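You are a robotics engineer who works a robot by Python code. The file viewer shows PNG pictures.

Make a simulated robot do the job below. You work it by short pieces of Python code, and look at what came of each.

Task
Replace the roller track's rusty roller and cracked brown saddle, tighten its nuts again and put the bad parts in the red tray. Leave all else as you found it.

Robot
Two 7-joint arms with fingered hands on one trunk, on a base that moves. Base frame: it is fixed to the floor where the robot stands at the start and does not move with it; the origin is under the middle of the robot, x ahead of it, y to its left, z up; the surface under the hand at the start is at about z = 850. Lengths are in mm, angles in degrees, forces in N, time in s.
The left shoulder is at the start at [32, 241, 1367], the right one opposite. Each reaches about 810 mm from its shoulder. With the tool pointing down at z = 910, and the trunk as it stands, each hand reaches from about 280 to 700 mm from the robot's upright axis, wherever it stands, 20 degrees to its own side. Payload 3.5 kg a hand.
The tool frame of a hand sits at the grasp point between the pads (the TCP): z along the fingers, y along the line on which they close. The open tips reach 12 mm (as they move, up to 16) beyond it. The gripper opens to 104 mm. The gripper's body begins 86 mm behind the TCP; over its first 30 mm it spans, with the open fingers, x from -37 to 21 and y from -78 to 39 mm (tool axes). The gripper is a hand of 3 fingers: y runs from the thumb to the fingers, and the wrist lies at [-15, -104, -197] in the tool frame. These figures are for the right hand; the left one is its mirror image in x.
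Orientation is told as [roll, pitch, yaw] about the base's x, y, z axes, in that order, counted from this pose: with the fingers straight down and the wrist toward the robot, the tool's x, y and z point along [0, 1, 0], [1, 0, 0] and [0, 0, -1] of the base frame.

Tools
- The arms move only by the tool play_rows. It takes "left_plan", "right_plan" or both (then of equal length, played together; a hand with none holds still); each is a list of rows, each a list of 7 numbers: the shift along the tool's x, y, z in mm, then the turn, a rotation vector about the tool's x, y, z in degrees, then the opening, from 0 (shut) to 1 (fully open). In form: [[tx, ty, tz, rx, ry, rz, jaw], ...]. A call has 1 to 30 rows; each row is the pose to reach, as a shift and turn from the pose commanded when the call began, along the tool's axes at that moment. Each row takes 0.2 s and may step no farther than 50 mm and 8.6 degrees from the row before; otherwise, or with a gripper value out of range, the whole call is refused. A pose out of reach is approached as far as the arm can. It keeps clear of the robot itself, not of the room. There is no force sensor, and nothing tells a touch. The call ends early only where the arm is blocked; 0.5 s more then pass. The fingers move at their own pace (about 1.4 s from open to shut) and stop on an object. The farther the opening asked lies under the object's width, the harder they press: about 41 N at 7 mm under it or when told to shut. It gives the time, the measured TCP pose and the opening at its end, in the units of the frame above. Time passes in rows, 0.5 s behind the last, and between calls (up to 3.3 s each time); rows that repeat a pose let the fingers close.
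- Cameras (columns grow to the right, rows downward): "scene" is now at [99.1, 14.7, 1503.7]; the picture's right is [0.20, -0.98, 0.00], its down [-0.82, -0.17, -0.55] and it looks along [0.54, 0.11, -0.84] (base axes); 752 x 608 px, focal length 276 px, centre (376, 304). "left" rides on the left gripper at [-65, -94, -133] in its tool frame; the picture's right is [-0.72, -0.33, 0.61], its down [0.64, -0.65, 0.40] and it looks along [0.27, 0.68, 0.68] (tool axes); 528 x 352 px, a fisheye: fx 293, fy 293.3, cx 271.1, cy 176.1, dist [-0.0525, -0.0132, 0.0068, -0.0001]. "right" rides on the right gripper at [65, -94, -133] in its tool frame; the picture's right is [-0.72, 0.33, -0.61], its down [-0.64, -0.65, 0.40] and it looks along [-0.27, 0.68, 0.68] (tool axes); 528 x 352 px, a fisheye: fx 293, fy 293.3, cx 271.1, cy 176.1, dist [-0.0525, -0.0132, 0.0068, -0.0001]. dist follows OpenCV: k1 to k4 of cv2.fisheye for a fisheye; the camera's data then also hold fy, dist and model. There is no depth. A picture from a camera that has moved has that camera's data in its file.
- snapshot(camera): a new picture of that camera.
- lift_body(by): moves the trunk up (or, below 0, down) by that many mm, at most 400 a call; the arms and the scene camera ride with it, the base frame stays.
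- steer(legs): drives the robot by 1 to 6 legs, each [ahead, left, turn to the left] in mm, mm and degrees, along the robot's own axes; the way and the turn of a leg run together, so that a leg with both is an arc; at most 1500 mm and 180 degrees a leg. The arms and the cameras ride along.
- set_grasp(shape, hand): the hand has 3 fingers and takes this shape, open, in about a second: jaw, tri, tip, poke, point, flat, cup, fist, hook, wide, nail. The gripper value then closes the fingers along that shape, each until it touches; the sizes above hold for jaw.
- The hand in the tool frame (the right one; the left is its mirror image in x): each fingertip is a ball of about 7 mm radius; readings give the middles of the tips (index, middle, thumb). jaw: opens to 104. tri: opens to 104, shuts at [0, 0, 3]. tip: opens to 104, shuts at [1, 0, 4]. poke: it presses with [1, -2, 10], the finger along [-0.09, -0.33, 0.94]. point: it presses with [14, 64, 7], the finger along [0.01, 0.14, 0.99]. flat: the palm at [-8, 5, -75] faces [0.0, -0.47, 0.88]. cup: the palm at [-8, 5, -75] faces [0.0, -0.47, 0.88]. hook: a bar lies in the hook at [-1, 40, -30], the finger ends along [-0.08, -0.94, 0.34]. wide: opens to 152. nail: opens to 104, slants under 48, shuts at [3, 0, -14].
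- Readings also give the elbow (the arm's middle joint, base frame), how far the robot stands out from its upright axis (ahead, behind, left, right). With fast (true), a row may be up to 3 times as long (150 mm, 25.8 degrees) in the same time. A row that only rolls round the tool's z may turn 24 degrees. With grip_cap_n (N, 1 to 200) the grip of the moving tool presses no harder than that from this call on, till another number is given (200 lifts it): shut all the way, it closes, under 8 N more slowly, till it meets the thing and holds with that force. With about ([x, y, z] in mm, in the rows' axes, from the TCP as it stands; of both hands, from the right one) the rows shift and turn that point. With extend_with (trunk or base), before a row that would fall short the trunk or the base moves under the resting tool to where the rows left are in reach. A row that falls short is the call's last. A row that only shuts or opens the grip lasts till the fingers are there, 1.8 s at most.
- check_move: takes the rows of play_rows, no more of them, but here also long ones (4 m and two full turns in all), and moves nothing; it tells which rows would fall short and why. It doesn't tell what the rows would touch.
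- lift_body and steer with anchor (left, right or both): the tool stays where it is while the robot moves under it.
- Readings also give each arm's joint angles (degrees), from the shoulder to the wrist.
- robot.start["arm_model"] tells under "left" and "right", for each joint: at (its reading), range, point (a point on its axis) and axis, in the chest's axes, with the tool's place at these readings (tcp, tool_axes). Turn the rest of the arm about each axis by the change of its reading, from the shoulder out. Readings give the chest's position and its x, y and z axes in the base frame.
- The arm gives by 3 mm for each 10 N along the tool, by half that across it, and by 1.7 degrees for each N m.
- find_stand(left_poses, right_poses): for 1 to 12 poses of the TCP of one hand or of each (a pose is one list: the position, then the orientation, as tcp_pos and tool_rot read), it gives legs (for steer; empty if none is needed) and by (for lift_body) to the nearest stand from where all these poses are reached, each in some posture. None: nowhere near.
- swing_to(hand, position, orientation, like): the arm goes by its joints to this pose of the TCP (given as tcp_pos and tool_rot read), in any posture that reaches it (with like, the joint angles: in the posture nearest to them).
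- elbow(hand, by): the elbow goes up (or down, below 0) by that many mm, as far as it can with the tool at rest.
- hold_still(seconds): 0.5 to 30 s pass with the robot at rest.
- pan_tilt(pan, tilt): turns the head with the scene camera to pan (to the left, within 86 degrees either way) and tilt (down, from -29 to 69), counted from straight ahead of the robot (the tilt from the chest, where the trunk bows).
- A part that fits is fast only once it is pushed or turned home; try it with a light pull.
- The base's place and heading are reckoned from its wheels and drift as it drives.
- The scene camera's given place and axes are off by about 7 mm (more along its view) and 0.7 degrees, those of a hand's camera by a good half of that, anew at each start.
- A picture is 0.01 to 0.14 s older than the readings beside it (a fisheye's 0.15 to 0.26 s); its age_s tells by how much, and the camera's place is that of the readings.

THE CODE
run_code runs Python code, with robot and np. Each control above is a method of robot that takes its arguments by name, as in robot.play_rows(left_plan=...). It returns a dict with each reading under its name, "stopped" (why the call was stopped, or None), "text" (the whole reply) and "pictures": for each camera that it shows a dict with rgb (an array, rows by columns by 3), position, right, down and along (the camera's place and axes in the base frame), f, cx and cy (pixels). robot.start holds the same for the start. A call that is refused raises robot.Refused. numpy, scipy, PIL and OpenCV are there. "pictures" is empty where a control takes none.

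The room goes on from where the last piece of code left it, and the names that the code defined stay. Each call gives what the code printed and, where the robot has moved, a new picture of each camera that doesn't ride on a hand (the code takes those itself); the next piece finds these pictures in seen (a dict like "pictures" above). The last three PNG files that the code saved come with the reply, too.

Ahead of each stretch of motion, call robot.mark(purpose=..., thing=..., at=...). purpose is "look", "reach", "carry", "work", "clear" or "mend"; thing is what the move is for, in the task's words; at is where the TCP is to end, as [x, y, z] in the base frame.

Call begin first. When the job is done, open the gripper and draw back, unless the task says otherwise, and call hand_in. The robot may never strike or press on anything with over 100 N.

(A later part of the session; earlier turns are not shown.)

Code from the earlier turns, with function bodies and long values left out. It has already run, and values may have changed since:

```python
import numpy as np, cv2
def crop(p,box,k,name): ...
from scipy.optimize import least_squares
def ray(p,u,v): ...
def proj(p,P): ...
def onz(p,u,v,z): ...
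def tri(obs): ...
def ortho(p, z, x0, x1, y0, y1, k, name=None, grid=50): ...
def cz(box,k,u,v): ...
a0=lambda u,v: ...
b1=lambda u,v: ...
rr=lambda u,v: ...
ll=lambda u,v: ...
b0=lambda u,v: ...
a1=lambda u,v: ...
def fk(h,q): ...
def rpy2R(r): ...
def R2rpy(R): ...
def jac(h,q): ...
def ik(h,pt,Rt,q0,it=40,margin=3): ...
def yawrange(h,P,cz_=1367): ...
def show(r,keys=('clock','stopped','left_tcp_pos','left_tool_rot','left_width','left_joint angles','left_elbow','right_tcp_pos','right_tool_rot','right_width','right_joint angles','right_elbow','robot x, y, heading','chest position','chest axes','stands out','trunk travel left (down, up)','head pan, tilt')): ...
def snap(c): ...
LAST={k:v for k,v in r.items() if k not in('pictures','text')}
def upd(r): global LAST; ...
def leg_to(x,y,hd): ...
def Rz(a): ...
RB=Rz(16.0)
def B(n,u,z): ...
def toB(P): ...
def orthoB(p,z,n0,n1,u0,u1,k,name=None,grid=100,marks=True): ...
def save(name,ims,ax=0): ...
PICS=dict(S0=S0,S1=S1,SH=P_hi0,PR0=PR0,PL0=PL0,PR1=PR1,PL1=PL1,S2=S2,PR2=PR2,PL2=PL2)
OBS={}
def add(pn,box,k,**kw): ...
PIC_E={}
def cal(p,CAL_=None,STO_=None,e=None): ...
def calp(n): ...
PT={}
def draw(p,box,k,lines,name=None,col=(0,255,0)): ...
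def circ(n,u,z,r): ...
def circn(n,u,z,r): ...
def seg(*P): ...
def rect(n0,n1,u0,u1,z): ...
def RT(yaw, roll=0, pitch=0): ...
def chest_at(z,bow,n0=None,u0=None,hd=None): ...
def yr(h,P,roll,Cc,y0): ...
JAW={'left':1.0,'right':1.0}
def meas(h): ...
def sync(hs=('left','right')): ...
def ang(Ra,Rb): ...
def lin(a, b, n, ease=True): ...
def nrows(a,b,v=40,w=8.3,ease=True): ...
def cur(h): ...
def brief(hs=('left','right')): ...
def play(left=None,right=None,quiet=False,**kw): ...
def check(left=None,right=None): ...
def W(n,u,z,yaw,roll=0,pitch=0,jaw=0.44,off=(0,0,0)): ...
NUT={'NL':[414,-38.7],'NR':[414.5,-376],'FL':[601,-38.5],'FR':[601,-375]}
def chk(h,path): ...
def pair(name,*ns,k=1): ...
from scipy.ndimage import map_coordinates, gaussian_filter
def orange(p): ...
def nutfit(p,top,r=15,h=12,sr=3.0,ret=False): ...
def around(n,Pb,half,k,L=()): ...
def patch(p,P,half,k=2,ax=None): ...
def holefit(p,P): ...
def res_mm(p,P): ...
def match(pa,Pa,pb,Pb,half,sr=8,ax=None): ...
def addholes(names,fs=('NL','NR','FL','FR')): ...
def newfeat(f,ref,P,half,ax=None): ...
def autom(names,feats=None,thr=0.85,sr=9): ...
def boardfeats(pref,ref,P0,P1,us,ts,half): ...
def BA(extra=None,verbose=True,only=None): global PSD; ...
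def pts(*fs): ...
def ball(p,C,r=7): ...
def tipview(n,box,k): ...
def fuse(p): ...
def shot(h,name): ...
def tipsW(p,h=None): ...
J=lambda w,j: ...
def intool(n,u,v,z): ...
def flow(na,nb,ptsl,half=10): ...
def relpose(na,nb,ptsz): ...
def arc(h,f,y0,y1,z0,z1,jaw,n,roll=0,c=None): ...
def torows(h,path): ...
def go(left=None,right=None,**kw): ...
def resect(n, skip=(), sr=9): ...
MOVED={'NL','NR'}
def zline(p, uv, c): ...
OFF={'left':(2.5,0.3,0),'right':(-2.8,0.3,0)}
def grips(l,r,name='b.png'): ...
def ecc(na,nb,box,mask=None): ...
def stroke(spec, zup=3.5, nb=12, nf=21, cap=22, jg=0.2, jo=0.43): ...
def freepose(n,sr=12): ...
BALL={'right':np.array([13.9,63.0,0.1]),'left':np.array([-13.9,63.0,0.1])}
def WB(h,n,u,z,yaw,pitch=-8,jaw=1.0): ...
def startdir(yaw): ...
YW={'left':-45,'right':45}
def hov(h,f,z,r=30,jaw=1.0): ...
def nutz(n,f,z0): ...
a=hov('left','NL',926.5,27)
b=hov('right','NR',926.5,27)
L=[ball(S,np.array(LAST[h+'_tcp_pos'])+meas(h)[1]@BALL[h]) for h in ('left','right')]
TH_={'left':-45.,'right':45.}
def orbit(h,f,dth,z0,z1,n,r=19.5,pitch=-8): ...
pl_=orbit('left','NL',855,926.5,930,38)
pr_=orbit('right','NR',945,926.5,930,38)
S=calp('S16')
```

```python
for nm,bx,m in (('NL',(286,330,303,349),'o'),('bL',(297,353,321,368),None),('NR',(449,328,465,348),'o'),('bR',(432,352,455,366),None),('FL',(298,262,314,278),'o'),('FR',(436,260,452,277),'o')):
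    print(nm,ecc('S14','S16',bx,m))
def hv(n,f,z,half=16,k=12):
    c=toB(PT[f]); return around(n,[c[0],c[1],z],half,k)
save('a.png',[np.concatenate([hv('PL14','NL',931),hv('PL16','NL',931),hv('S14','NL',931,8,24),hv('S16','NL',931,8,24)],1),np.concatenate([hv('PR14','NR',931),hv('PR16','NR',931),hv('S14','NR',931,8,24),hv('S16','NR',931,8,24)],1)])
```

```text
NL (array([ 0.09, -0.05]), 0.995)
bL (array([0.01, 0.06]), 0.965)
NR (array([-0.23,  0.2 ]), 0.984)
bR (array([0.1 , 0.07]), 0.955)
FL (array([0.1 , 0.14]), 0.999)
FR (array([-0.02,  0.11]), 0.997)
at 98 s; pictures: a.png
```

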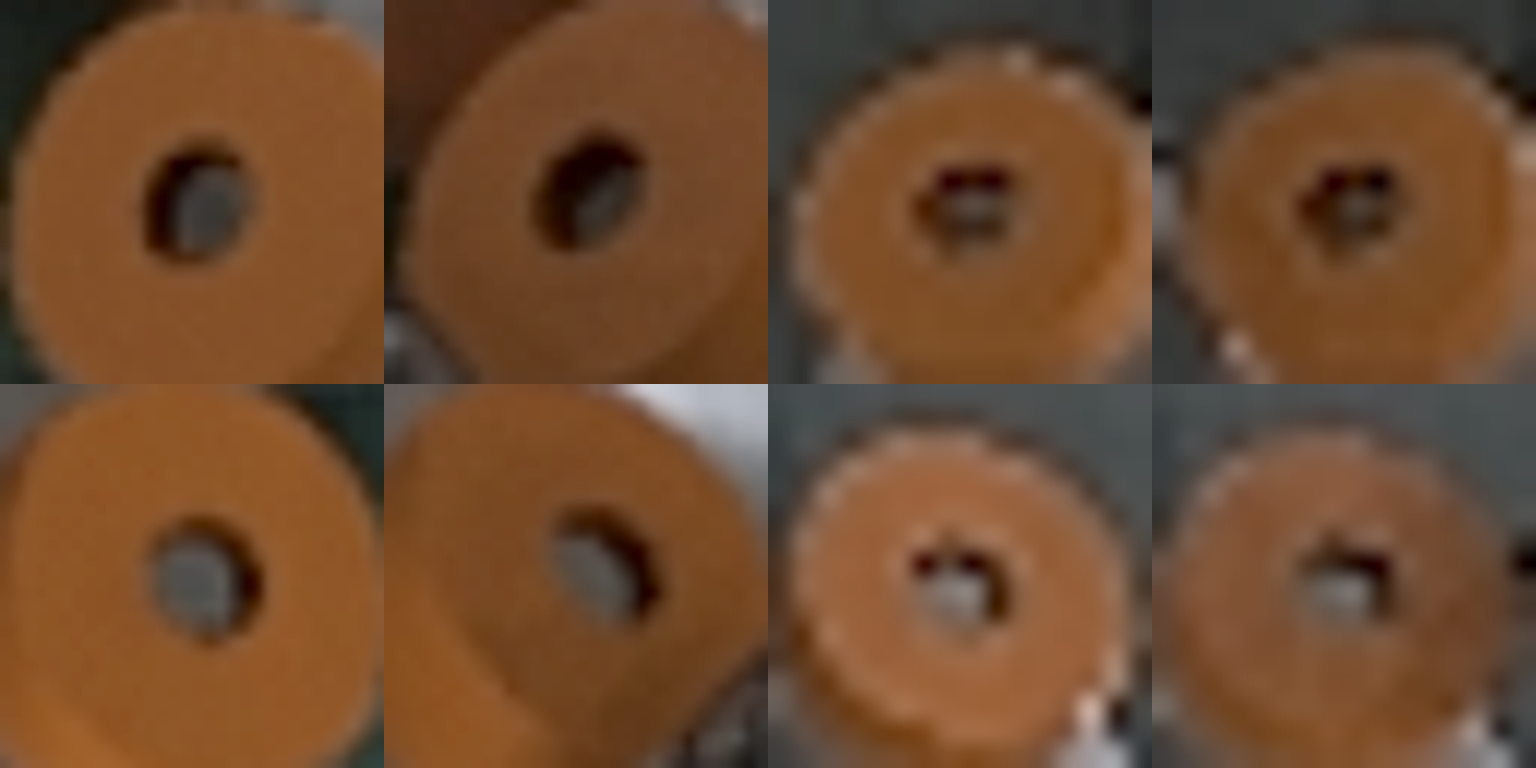

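```python
def orbit(h,f,dth,z0,z1,n,r=15.5,pitch=-8,rend=None):
    out=[]; t0=TH_[h]
    for i in range(0,n+1):
        t=i/n; a=1.5/n; s=(t*t/(2*a) if t<a else (t-a/2 if t<1-a else 1-a-(1-t)**2/(2*a)))/(1-a)
        th=np.radians(t0+dth*s); rr_=(19.5 if i==0 else (rend if (i==n and rend) else r))
        out.append(WB(h,NUT[f][0]+rr_*np.cos(th),NUT[f][1]+rr_*np.sin(th),z0+(z1-z0)*s,YW[h],pitch))
    return out
pl_=orbit('left','NL',720,924.5,925.5,29); pr_=orbit('right','NR',720,924,925,29)
go(pl_,pr_); TH_['left']+=720; TH_['right']+=720
shot('left','PL17'); shot('right','PR17'); shot('scene','S17'); resect('S17')
for n,f,z in (('S17','NL',935),('S17','NR',935),('PL17','NL',935),('PR17','NR',935)): print(n,f,nutz(n,f,z))
for nm,bx,m in (('NL',(286,330,303,349),'o'),('NR',(449,328,465,348),'o'),('FL',(298,262,314,278),'o'),('FR',(436,260,452,277),'o')): print(nm,ecc('S14','S17',bx,m))
save('b.png',[tipview('PL17',(200,110,340,240),5),tipview('PR17',(200,110,340,240),5)],1)
S=calp('S17'); save('a.png',[draw(S,(240,290,340,370),7,[]),draw(S,(420,290,520,370),7,[])],1)
```

```text
t 104.6
  left B [376.7  28.4 933.9] rot [  0.    7.8 -44.8] err [-1.2  1.  -0.5] [-0.14 -0.14  0.2 ] w 95.8 tips [[-13.9, 56.8, 1.0], [9.9, -7.3, -56.9], [-17.7, 29.6, -26.6]]
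  right B [ 376.2 -451.   932.7] rot [-0.2  8.2 45.2] err [-2.2 -2.5 -1.2] [-0.28  0.    0.23] w 96.0 tips [[13.5, 58.5, 2.0], [-9.6, -7.6, -57.2], [17.3, 31.5, -27.5]]
S17 ['ky', 'kw', 'kg', 'kp', 'kw2', 'bL', 'bR', 'lb01', 'lb02', 'lb12', 'rb01', 'rb02', 'rb12', 'FL', 'FR'] [-0.06  0.02  0.25 -0.01 -0.01 -0.01] res 0.17
S17 NL [('hole', 931.29, -0.27), ('outline', 933.37, -0.64, np.float64(-0.33), 48)]
S17 NR [('hole', 933.38, -0.71), ('outline', 933.98, -0.03, np.float64(-0.28), 48)]
PL17 NL [('outline', 934.39, -1.99, np.float64(-1.44), 29)]
PR17 NR [('outline', 933.65, 0.07, np.float64(-1.29), 35)]
NL (array([ 0.07, -0.31]), 0.993)
NR (array([-0.02, -0.11]), 0.974)
FL (array([0.08, 0.08]), 0.999)
FR (array([0.08, 0.03]), 0.999)
at 106 s; pictures: scene, b.png, a.png
```

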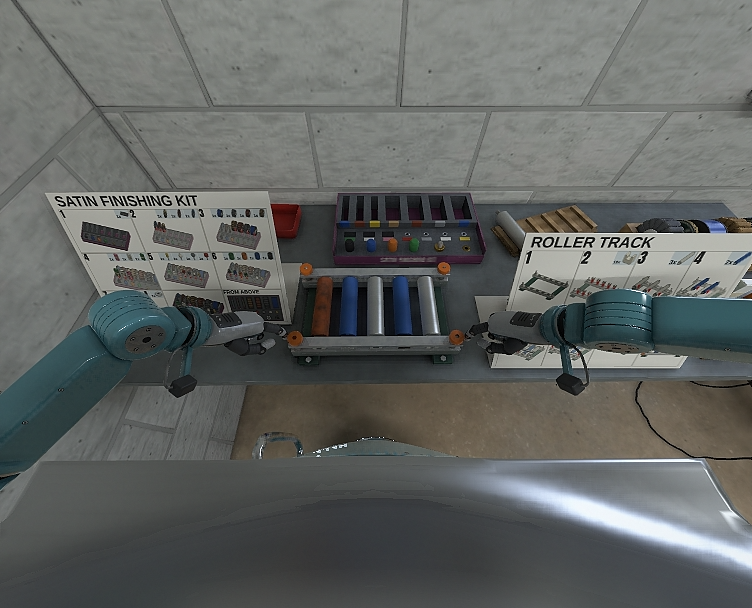

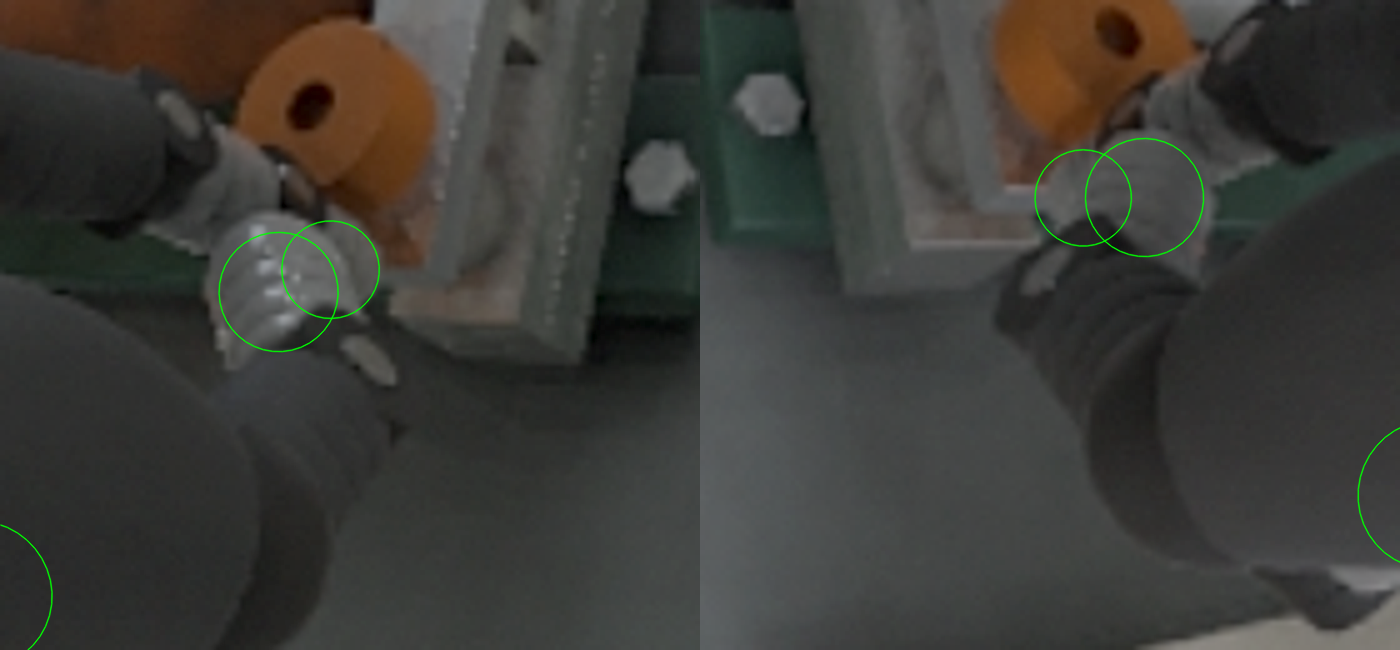

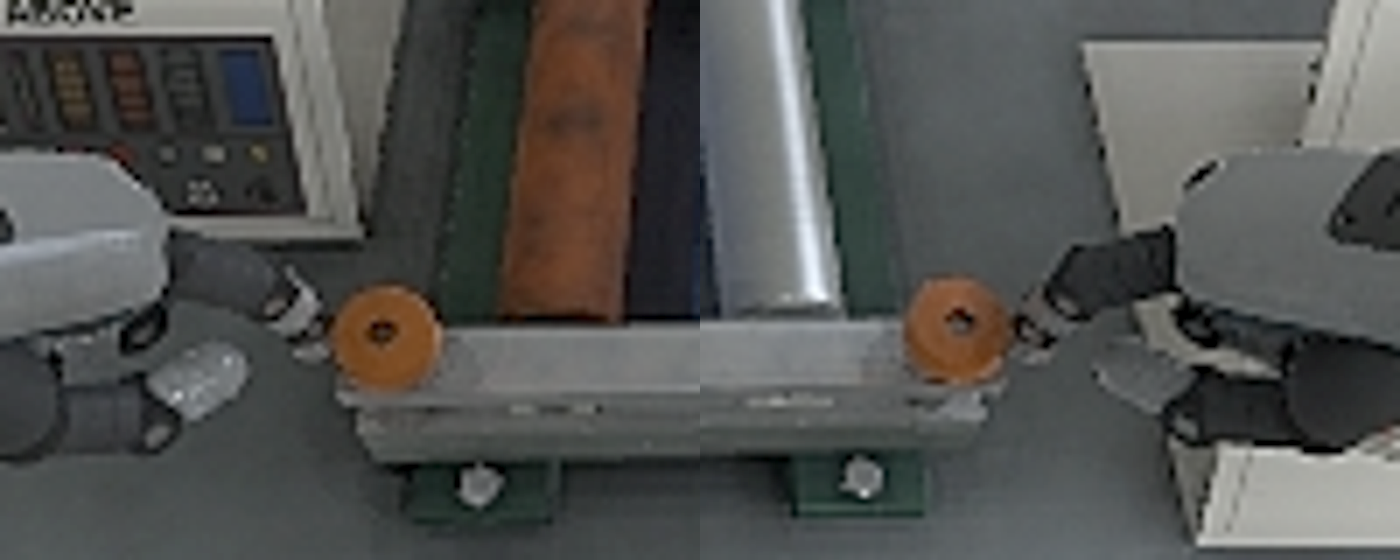

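```python
def holefit2(p,P,R=7):
    P=np.array(P,float)
    for it in range(8):
        im,ok,A,Bb=patch(p,P,9)
        O=im[...,0]-im[...,2]; rr_=np.hypot(A,Bb); ring=(rr_>7)&(rr_<9); bg=np.median(O[ring])
        w=np.clip(0.8*bg-O,0,0.35*bg)*(rr_<R)
        if w.sum()<1e-3: return None
        P=P+RB@np.array([(w*A).sum(),(w*Bb).sum(),0])/w.sum()
    return proj(p,P)
for n,f in (('PL14','NL'),('PL16','NL'),('PL17','NL'),('PR14','NR'),('PR16','NR'),('PR17','NR')):
    resect(n); c=toB(PT[f]); uv=holefit2(calp(n),B(c[0],c[1],932)); print('   ',n,zline(calp(n),uv,c))
save('a.png',[np.concatenate([hv(n,'NL',925,34,7) for n in ('PL14','PL16','PL17')],1),np.concatenate([hv(n,'NR',925,34,7) for n in ('PR14','PR16','PR17')],1)])
```

```text
PL14 ['kp', 'bL'] [ 0.54  0.37 -0.28 -0.11  0.02 -0.1 ] res 0.39
    PL14 (np.float64(930.81), 0.23)
PL16 ['kw2', 'bL'] [-0.14  0.59 -0.09  0.02 -0.04  0.07] res 0.49
    PL16 (np.float64(931.11), -0.22)
PL17 ['kw2', 'bL'] [ 0.05  0.83 -0.   -0.02 -0.    0.06] res 0.33
    PL17 (np.float64(932.42), -0.43)
PR14 ['kgr', 'bR'] [-0.05 -0.09 -0.02 -0.04  0.02  0.08] res 0.3
    PR14 (np.float64(931.35), 0.04)
PR16 ['bR'] [-0.54  0.37 -0.05 -0.03 -0.05 -0.01] res 0.14
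    PR16 (np.float64(932.05), 0.0)
PR17 ['bR'] [ 0.08 -0.58 -0.06  0.05  0.01  0.01] res 0.14
    PR17 (np.float64(932.71), -0.99)
at 106 s; pictures: a.png
```

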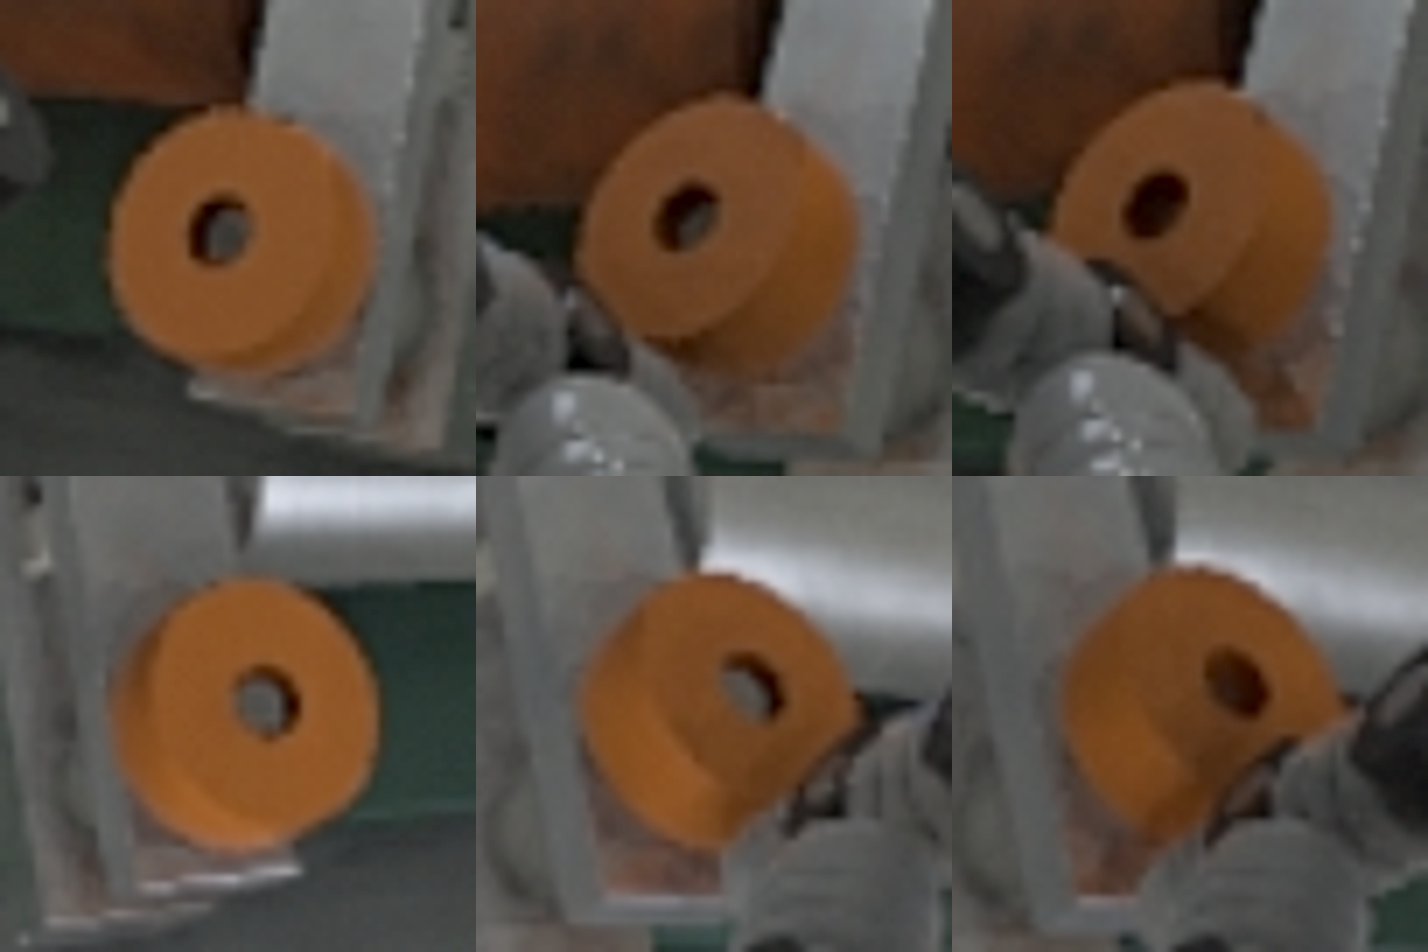

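```python
def offnut(h,f,z,r): 
    th=np.radians(TH_[h]); return WB(h,NUT[f][0]+r*np.cos(th),NUT[f][1]+r*np.sin(th),z,YW[h])
a=offnut('left','NL',926,26); b=offnut('right','NR',926,26)
go(lin(cur('left'),a,2),lin(cur('right'),b,2))
shot('left','PL18'); shot('right','PR18'); shot('scene','S18'); resect('S18')
for n,f in (('PL18','NL'),('PR18','NR'),('S18','NL'),('S18','NR')):
    resect(n); c=toB(PT[f]); uv=holefit2(calp(n),B(c[0],c[1],932)); print('   ',n,zline(calp(n),uv,c),nutz(n,f,933))
for nm,bx,m in (('NL',(286,330,303,349),'o'),('NR',(449,328,465,348),'o'),('FL',(298,262,314,278),'o'),('FR',(436,260,452,277),'o')): print(nm,ecc('S14','S18',bx,m))
save('a.png',[np.concatenate([hv(n,'NL',925,34,7) for n in ('PL16','PL18')]+[hv('S18','NL',930,14,17)],1),np.concatenate([hv(n,'NR',925,34,7) for n in ('PR16','PR18')]+[hv('S18','NR',930,14,17)],1)])
```

```text
t 107.7
  left B [377.7  37.3 935.5] rot [ -0.1   7.8 -44.9] err [-0.2 -0.5  0.6] [-0.21 -0.07  0.11] w 0.0 tips [[-19.0, 64.3, -0.5], [9.9, -7.3, -56.9], [-17.7, 29.6, -26.6]]
  right B [ 379.6 -461.   934.3] rot [-0.3  8.1 44.9] err [ 1.2 -2.  -0.6] [-0.28 -0.14 -0.06] w 0.1 tips [[18.4, 67.5, -5.0], [-9.6, -7.6, -57.2], [17.3, 31.5, -27.5]]
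S18 ['ky', 'kw', 'kp', 'bL', 'bR', 'lb01', 'lb02', 'lb12', 'rb01', 'rb02', 'rb12', 'FL', 'FR'] [-0.    0.08  0.25 -0.01 -0.01  0.  ] res 0.12
PL18 ['kw2', 'bL'] [ 0.24  0.11  0.05 -0.04  0.04 -0.02] res 0.17
    PL18 (np.float64(932.41), -0.25) [('outline', 933.59, -0.57, np.float64(-1.1), 27)]
PR18 ['bR'] [ 0.02  0.32  0.06 -0.03  0.   -0.01] res 0.09
    PR18 (np.float64(933.41), -0.81) [('hole', 933.39, -0.82), ('outline', 934.61, 0.55, np.float64(-1.25), 44)]
S18 ['ky', 'kw', 'kp', 'bL', 'bR', 'lb01', 'lb02', 'lb12', 'rb01', 'rb02', 'rb12', 'FL', 'FR'] [-0.    0.07  0.26 -0.01 -0.01  0.  ] res 0.12
    S18 (np.float64(931.41), -0.17) [('hole', 931.42, -0.09), ('outline', 933.89, -0.19, np.float64(-0.31), 48)]
S18 ['ky', 'kw', 'kp', 'bL', 'bR', 'lb01', 'lb02', 'lb12', 'rb01', 'rb02', 'rb12', 'FL', 'FR'] [-0.    0.07  0.26 -0.01 -0.01  0.  ] res 0.12
    S18 (np.float64(932.95), -0.06) [('hole', 933.11, -0.18), ('outline', 934.41, 0.15, np.float64(-0.32), 48)]
NL (array([-0.23, -0.38]), 0.987)
NR (array([-0.14, -0.26]), 0.988)
FL (array([-0.05,  0.05]), 0.999)
FR (array([-0.08,  0.02]), 0.999)
at 108 s; pictures: scene, a.png
```

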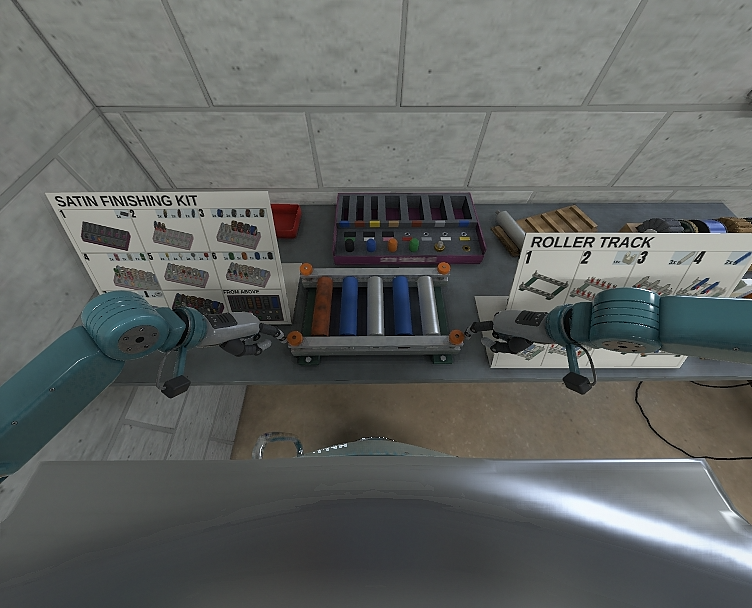

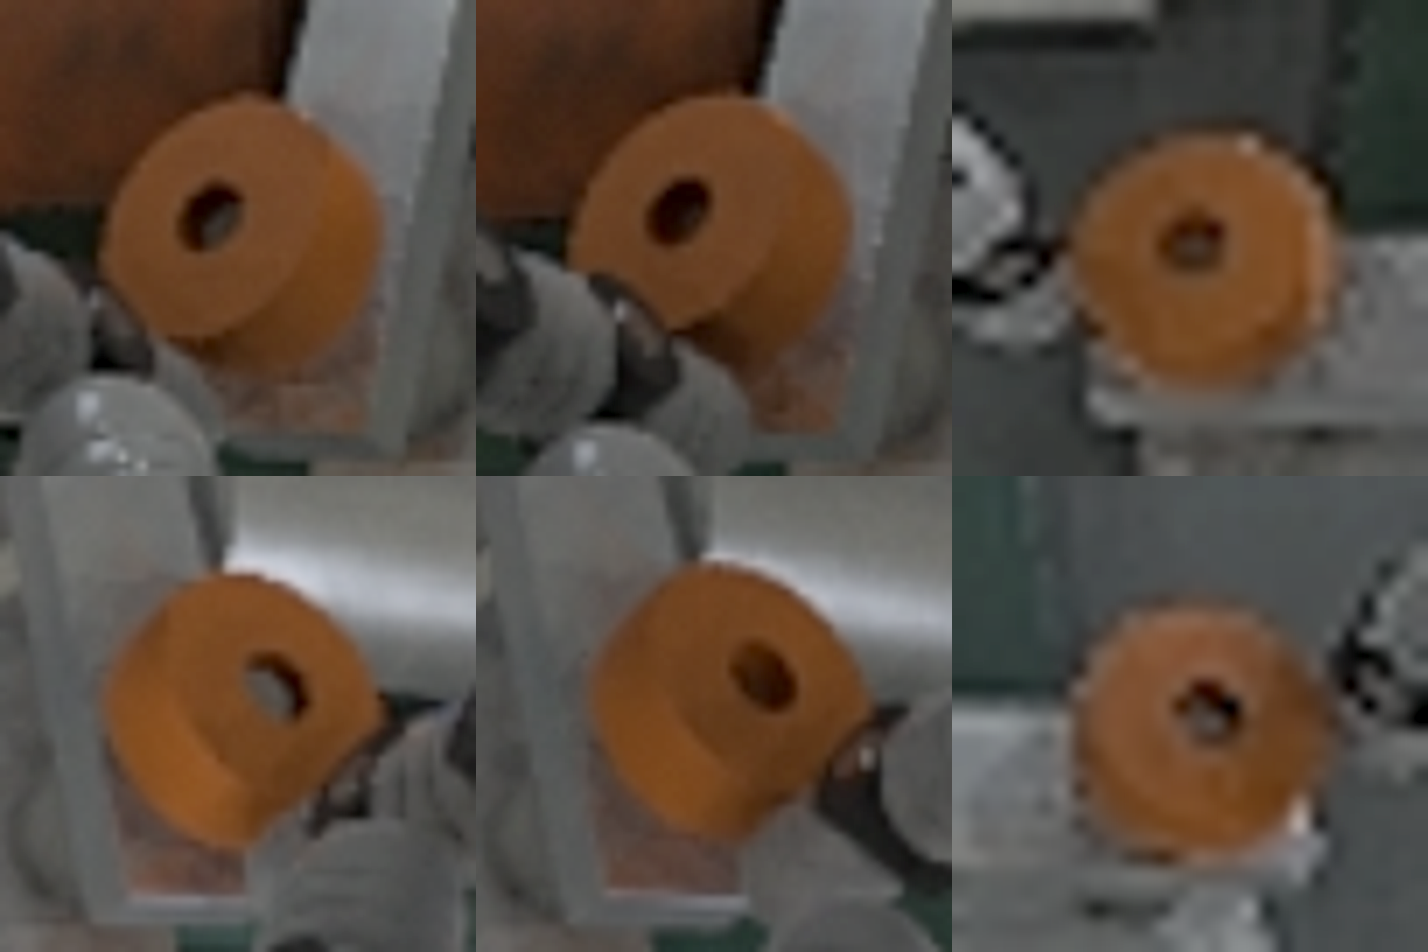

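```python
P={}
for h,f,y in (('left','NL',-50),('right','NR',0)):
    c=cur(h); up=(c[0]+RB@[0,4 if h=='left' else -4,30],c[1],1.0); t=W(*NUT[f],985,y,jaw=1.0,off=OFF[h])
    P[h]=lin(c,up,2)+lin(up,t,7,ease=False)
robot.mark(purpose='reach',thing='near nuts',at=W(*NUT['NR'],932,0)[0].round().tolist())
go(**P)
for h in ('left','right'):
    r=upd(robot.set_grasp(shape='jaw',hand=h)); JAW[h]=1.0
brief()
a=W(*NUT['NL'],955,-50,jaw=.44,off=OFF['left']); b=W(*NUT['NR'],955,0,jaw=.44,off=OFF['right'])
a2=W(*NUT['NL'],932,-50,jaw=.44,off=OFF['left']); b2=W(*NUT['NR'],932,0,jaw=.44,off=OFF['right'])
go(lin(cur('left'),a,4)+lin(a,a2,3),lin(cur('right'),b,4)+lin(b,b2,3))
shot('left','PL19'); shot('right','PR19')
for n,f in (('PL19','NL'),('PR19','NR')):
    resect(n); c=toB(PT[f]); uv=holefit2(calp(n),B(c[0],c[1],932)); print('   ',n,zline(calp(n),uv,c),nutz(n,f,933))
grips('PL19','PR19')
```

```text
t 110.0
  left B [410.9 -44.4 984.9] rot [  0.1   0.2 -50.2] err [ 0.8 -0.9 -0.1] [ 0.22  0.05 -0.2 ] w 96.1 tips [[-13.9, 63.0, -2.2], [9.9, -7.3, -56.9], [-17.7, 29.6, -26.6]]
  right B [ 412.4 -376.2  985.5] rot [-0.3 -0.3 -0. ] err [-0.  -0.   0.5] [-0.3 -0.3 -0. ] w 0.1 tips [[14.1, 62.9, -0.1], [-9.6, -7.6, -57.2], [17.3, 31.5, -27.5]]
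  left B [410.6 -44.4 984.9] rot [  0.1   0.2 -50.2] err [ 0.5 -0.9 -0.1] [ 0.22  0.05 -0.2 ] w 104.1 tips [[-5.2, 57.9, 3.3], [11.6, 59.6, 4.0], [0.1, -59.0, 1.8]]
  right B [ 412.  -376.3  985.3] rot [-0.2 -0.2  0. ] err [-0.4 -0.1  0.3] [-0.2 -0.2 -0. ] w 94.2 tips [[6.5, 58.5, 2.7], [-10.6, 54.8, 4.3], [1.2, -56.0, 2.2]]
t 113.9
  left B [409.4 -43.2 931.6] rot [  0.    0.2 -50.2] err [-0.6  0.2 -0.4] [ 0.15  0.13 -0.2 ] w 46.6 tips [[-5.5, 30.1, 4.0], [11.2, 29.9, 3.4], [0.0, -30.7, 3.0]]
  right B [ 410.7 -377.7  931.3] rot [-0.2 -0.2  0.1] err [-1.7 -1.5 -0.7] [-0.2 -0.2  0.1] w 44.5 tips [[5.3, 29.8, 4.1], [-11.1, 29.7, 4.7], [0.1, -30.6, 3.9]]
PL19 ['bL', 'FR'] [-0.08  0.61 -0.51  0.02  0.    0.06] res 0.39
    PL19 (np.float64(931.38), -0.05) [('hole', 931.38, -0.06), ('outline', 932.01, 0.08, np.float64(-0.83), 42)]
PR19 ['kg', 'bR', 'FR'] [ 0.24 -0.77  0.79 -0.02  0.04  0.09] res 0.45
    PR19 (np.float64(932.16), 0.24) [('hole', 932.17, 0.17), ('outline', 932.2, 0.28, np.float64(-0.27), 32)]
at 114 s; pictures: scene, b.png
```

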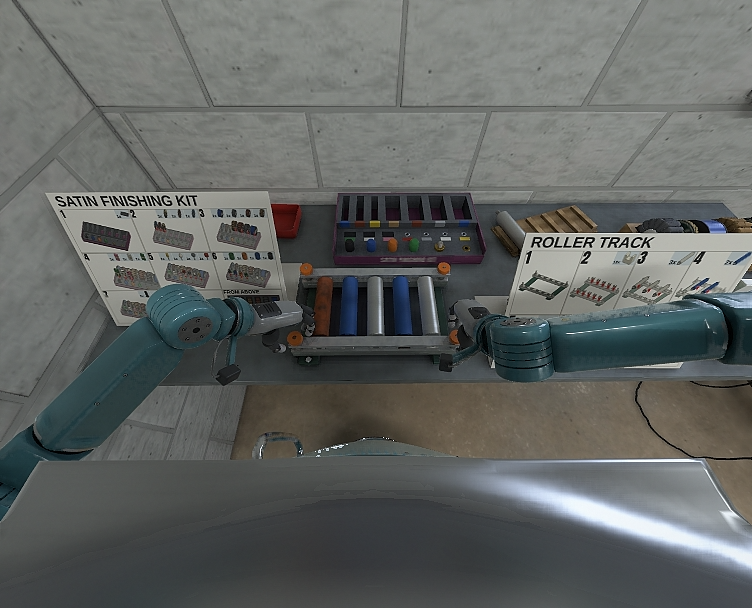

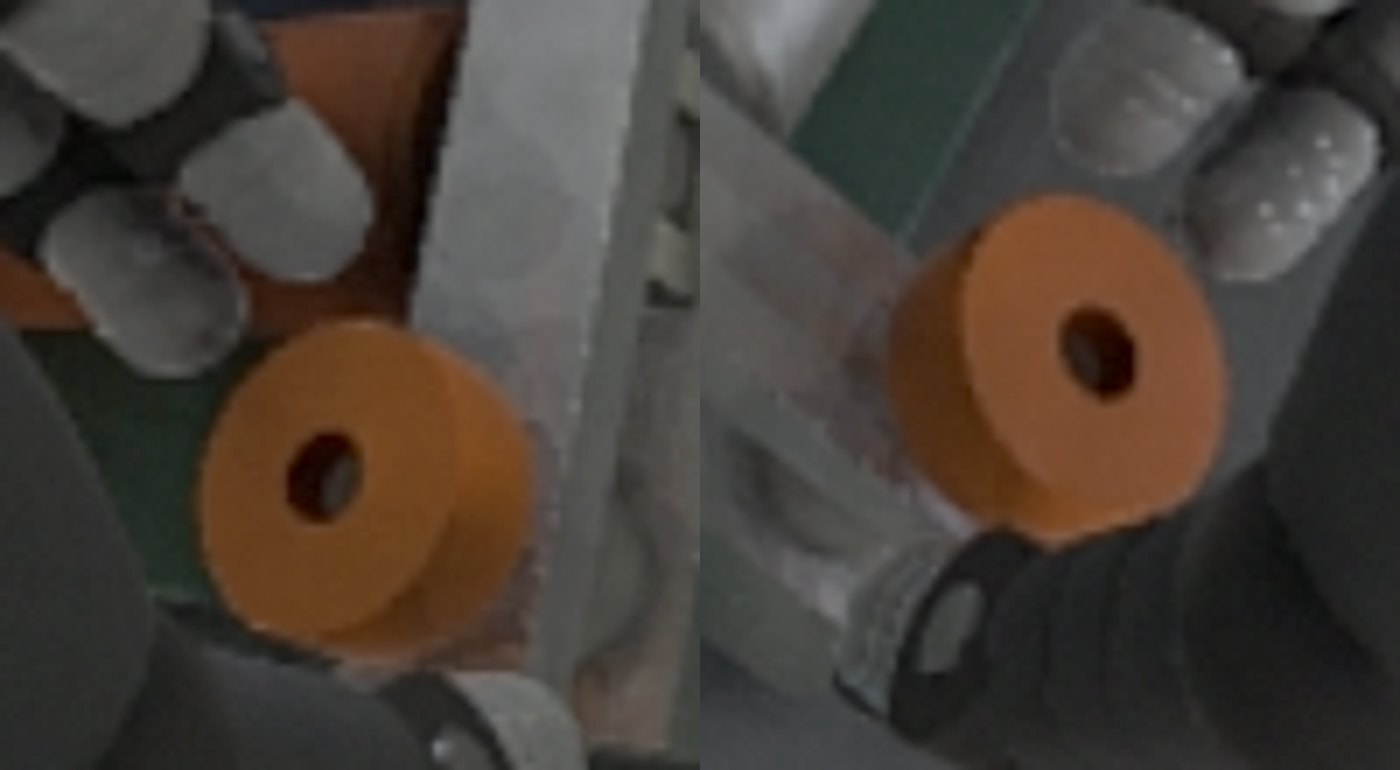

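```python
robot.mark(purpose='work',thing='near nuts: unscrew',at=W(*NUT['NR'],936,90)[0].round().tolist())
pl_=[J(cur('left'),.2)]+arc('left','NL',-50,50,932,936,.2,12); pr_=[J(cur('right'),.2)]+arc('right','NR',0,90,932,936,.2,12)
go(pl_,pr_,grip_cap_n=22)
shot('left','PL20'); shot('right','PR20'); grips('PL20','PR20')
save('a.png',[draw(PICS[n],(190,170,310,290),6,[]) for n in ('PR13','PR20')],1)
```

```text
t 118.1
  left B [413.7 -43.3 936.4] rot [-0.4  0.  50.2] err [-0.2  0.6  0.4] [-0.26 -0.31  0.2 ] w 22.2 tips [[-6.1, 16.8, 4.6], [11.0, 19.1, 4.6], [-2.0, -19.4, 3.1]]
  right B [ 410.3 -380.1  936.1] rot [-0.2  0.1 90.2] err [ 0.4 -0.8  0.1] [-0.1 -0.2  0.2] w 22.2 tips [[5.9, 18.4, 3.3], [-11.4, 19.0, 3.7], [0.3, -19.6, 2.4]]
at 118 s; pictures: scene, b.png, a.png
```

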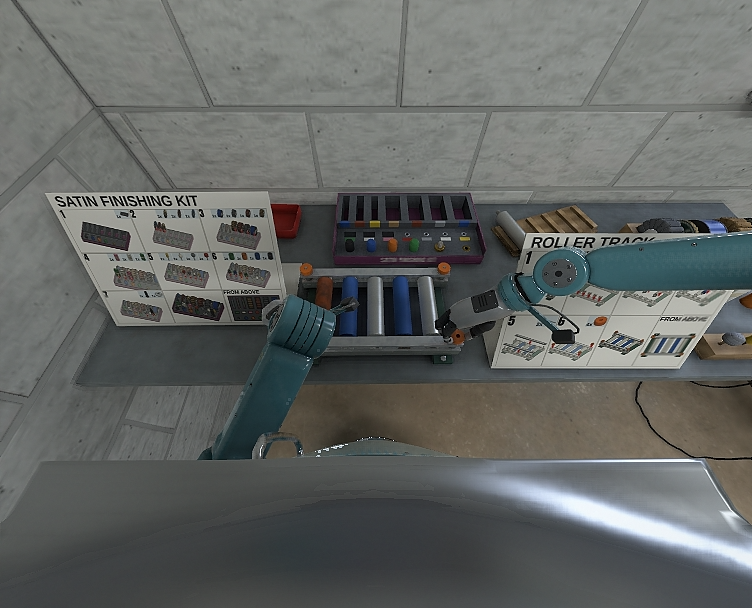

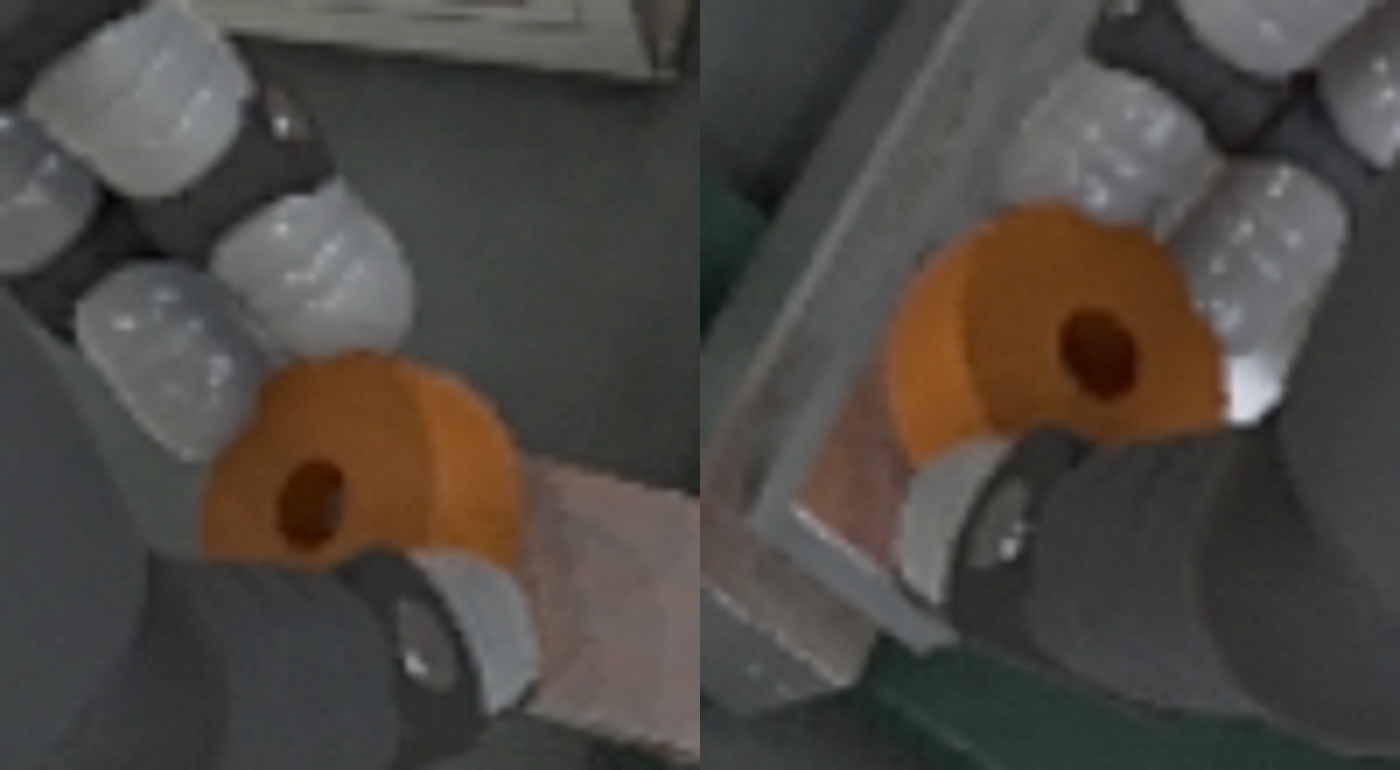

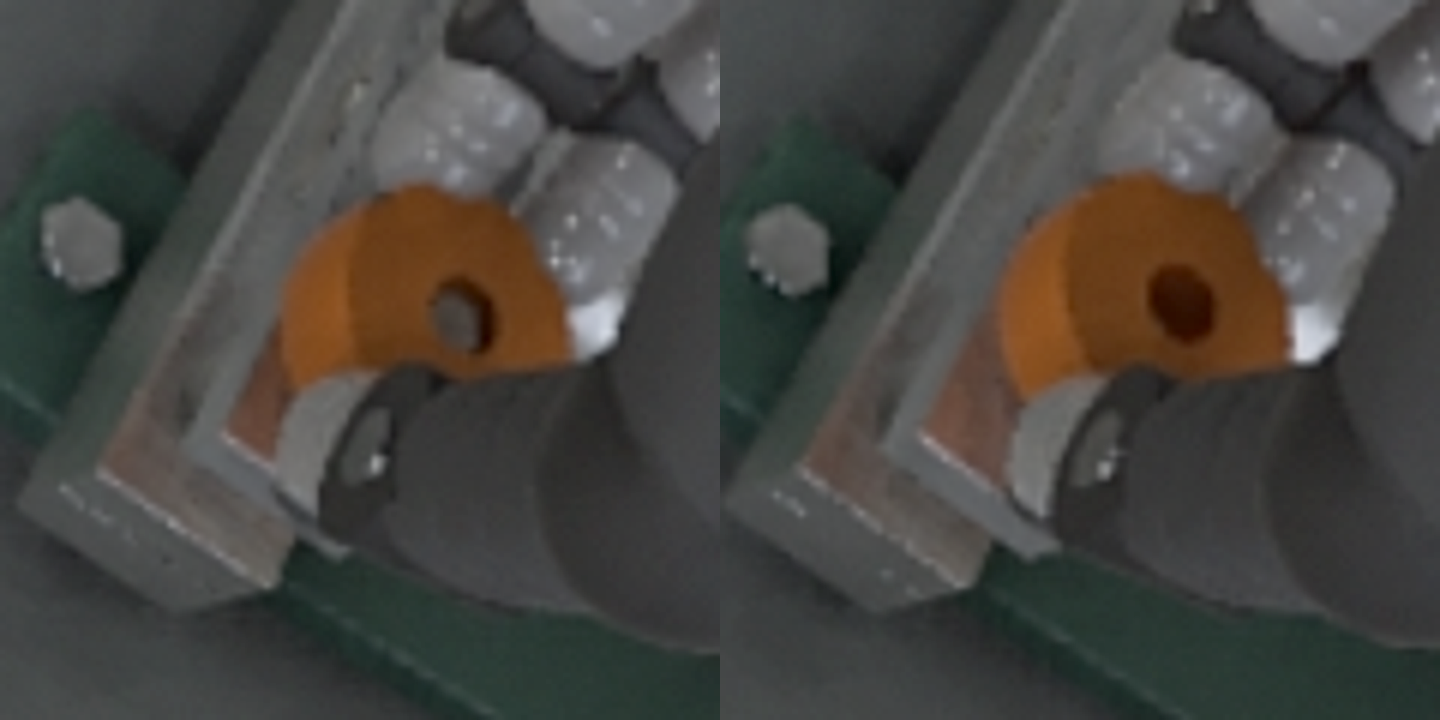

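```python
def resect2(n,sig=(2.5,2.5,2.5,.15,.15,.15),thr=.8,verbose=True):
    autom([n],thr=thr); addholes([n],[f for f in ('NL','NR','FL','FR') if f not in MOVED])
    ob=[(f,o[0]) for (m,f),o in OBS.items() if m==n and f in PT]
    for f,_ in ob: del OBS[(n,f)]
    if not ob: print(n,'no landmarks'); return
    P=np.array([PT[f] for f,_ in ob]); uv=np.array([o for _,o in ob])
    s=least_squares(lambda e:np.r_[((proj(cal(PICS[n],e=e),P)-uv)/.3).ravel(),e/np.array(sig)],np.zeros(6),loss='soft_l1',f_scale=2); PIC_E[n]=s.x
    if verbose: print(n,[f for f,_ in ob],'cam shift B',toB(calp(n)['position']-cal(PICS[n])['position']).round(1),s.x[3:].round(2),'res',np.abs(s.fun[:-6]*.3).max().round(2))
for n,f in (('PL7','NL'),('PL9','NL'),('PL13','NL'),('PL20','NL'),('PR7','NR'),('PR13','NR'),('PR20','NR')):
    resect2(n); c=toB(PT[f]); uv=holefit2(calp(n),B(c[0],c[1],932)); print('   ',n,zline(calp(n),uv,c))
pair('a.png','PL20','PR20',k=1.5)
```

```text
PL7 ['bL', 'lb01', 'FL'] cam shift B [-0.8 -0.8  0.6] [0.01 0.07 0.18] res 0.27
    PL7 (np.float64(927.61), -0.16)
PL9 ['FL'] cam shift B [ 0.9 -2.7 -1.6] [-0.    0.04  0.02] res 0.03
    PL9 (np.float64(925.94), -0.94)
PL13 no landmarks
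    PL13 (np.float64(930.9), -0.52)
PL20 ['bL', 'lb01', 'FL'] cam shift B [ 0.6 -2.3 -0.3] [0.06 0.08 0.53] res 0.23
Traceback (most recent call last):
  File "code50", line 11, in <module>
    resect2(n); c=toB(PT[f]); uv=holefit2(calp(n),B(c[0],c[1],932)); print('   ',n,zline(calp(n),uv,c))
                                                                                   ~~~~~^^^^^^^^^^^^^^
  File "code31", line 15, in zline
    d=ray(p,*uv); o=p['position']; C=B(c[0],c[1],0); t=((C-o)[:2]@d[:2])/(d[:2]@d[:2]); X=o+t*d
TypeError: Value after * must be an iterable, not NoneType
at 118 s; pictures: none, as the robot has not moved
```

```python
resect2('PR13'); resect2('PR20')
print(zline(calp('PL20'),cz((230,170),7,311,505),toB(PT['NL'])), zline(calp('PR13'),cz((210,170),7,399,368),toB(PT['NR'])), zline(calp('PR20'),cz((210,170),7,398,354),toB(PT['NR'])))
shot('scene','S20'); resect('S20')
pair('a.png','PL20','PR20',k=1.5)
save('b.png',[hv('S18','NR',930,14,20),hv('S20','NR',930,14,20)],1)
```

```text
PR13 ['bL', 'bR', 'FR'] cam shift B [-1.2  3.2  0.1] [-0.89  0.14  1.03] res 0.53
PR20 ['bL', 'bR', 'lb01', 'lb02', 'FR'] cam shift B [-0.6  1.6 -1. ] [-0.19  0.03  0.25] res 0.35
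(np.float64(934.13), 0.87) (np.float64(931.82), 0.09) (np.float64(936.39), 0.93)
S20 ['ky', 'kw', 'kg', 'kp', 'lb01', 'lb02', 'lb12', 'rb20', 'FL', 'FR'] [ 0.04 -0.04  0.61 -0.01 -0.02  0.01] res 0.2
at 118 s; pictures: a.png, b.png
```

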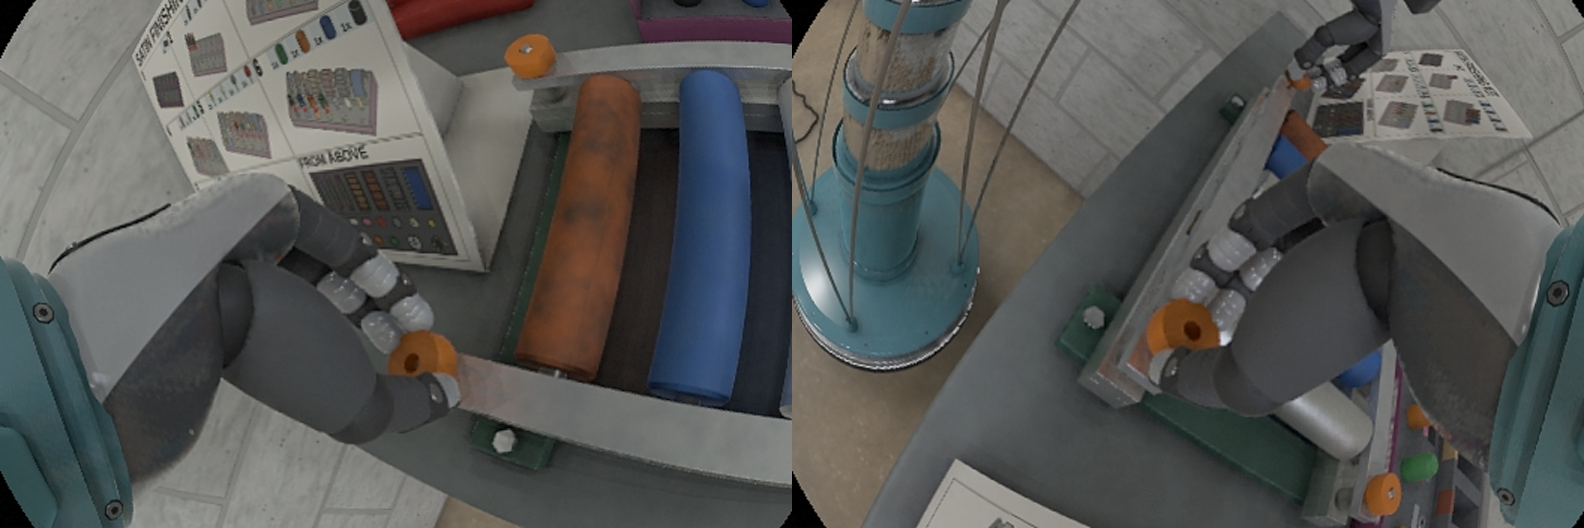

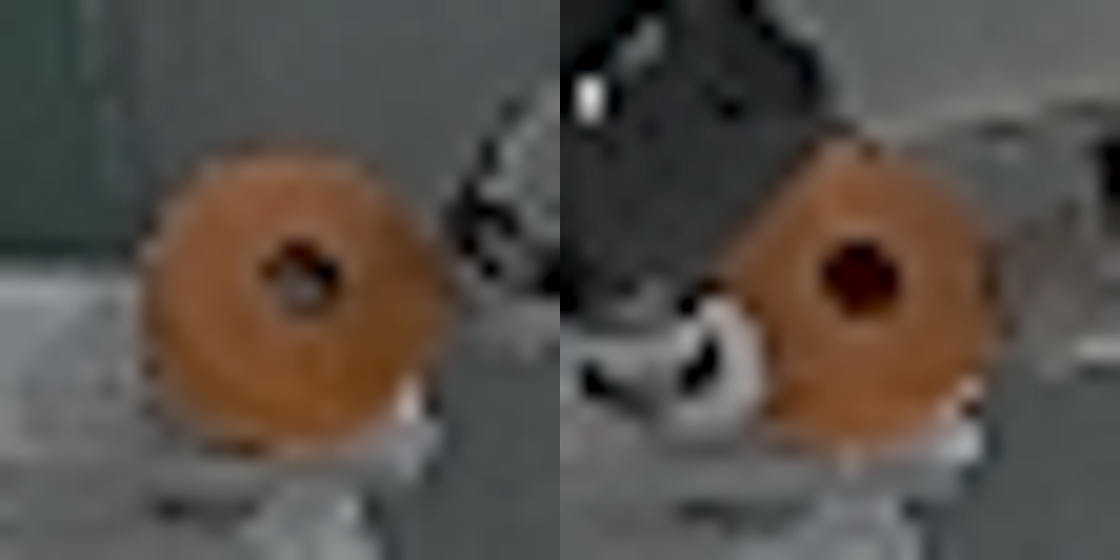

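```python
def up(h,dz,n=3,ease=True,d=(0,0)): c=cur(h); return lin(c,(c[0]+RB@[d[0],d[1],dz],c[1],c[2]),n,ease)
robot.mark(purpose='carry',thing='near nuts',at=B(385,-430,866).round().tolist())
pl_=up('left',12,3); pl_+=lin(pl_[-1],W(*NUT['NL'],962,36,jaw=.2,off=OFF['left']),2)
go(pl_,up('right',26,5,False))
shot('left','PL21'); shot('right','PR21'); shot('scene','S21'); pair('a.png','PL21','PR21',k=1.5); grips('PL21','PR21')
def sweep(na,nb,n,u,half,zs):
    out=[]
    for z in zs:
        A=patch(calp(na),B(n,u,z),half,1)[0].mean(2); Bq=patch(calp(nb),B(n,u,z),half,1)[0].mean(2)
        A=gaussian_filter(A,1.5)-gaussian_filter(A,7); Bq=gaussian_filter(Bq,1.5)-gaussian_filter(Bq,7); out.append(np.corrcoef(A.ravel(),Bq.ravel())[0,1])
    i=int(np.argmax(out)); return zs[i],round(out[i],2)
zs=np.arange(842,864,.5)
for a,b,n,u in (('PR4','PR3',620,-470),('PR4','PR8',620,-470),('PR5','PR3',620,-470),('PR4','PR2',620,-470),('PR4','PL1',620,-480),('PR19','PR8',600,-450),('PL4','PL2',420,60),('PL4','PL0',420,60),('PL5','PL0',420,60),('PL3','PL4',420,60)): print(a,b,sweep(a,b,n,u,35,zs))
S=calp('S16')
print('bench corners',toB(onz(S,75,385,852)).round(),toB(onz(S,376,381.5,852)).round(),toB(onz(S,376,379,852)).round())
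```

```text
t 119.6
  left B [413.5 -44.6 962.2] rot [-0.3 -0.1 36. ] err [ 0.1 -0.3  0.2] [-0.18 -0.26 -0.  ] w 22.2 tips [[-5.7, 16.4, 3.0], [11.0, 19.1, 4.6], [-0.5, -16.7, 3.2]]
  right B [ 408.7 -379.7  962.2] rot [-0.2  0.2 90.1] err [-1.2 -0.3  0.2] [-0.2 -0.2  0.1] w 21.9 tips [[5.9, 18.4, 3.3], [-11.3, 16.9, 3.9], [1.1, -18.6, 2.5]]
PR4 PR3 (np.float64(850.0), np.float64(0.75))
PR4 PR8 (np.float64(844.5), np.float64(0.74))
PR5 PR3 (np.float64(850.0), np.float64(0.76))
PR4 PR2 (np.float64(855.5), np.float64(0.34))
PR4 PL1 (np.float64(858.5), np.float64(0.74))
PR19 PR8 (np.float64(855.5), np.float64(0.09))
PL4 PL2 (np.float64(848.0), np.float64(0.62))
PL4 PL0 (np.float64(848.5), np.float64(0.71))
PL5 PL0 (np.float64(863.5), np.float64(0.2))
PL3 PL4 (np.float64(863.0), np.float64(0.65))
bench corners [338. 440. 852.] [ 342. -211.  852.] [ 347. -211.  852.]
at 120 s; pictures: scene, a.png, b.png
```

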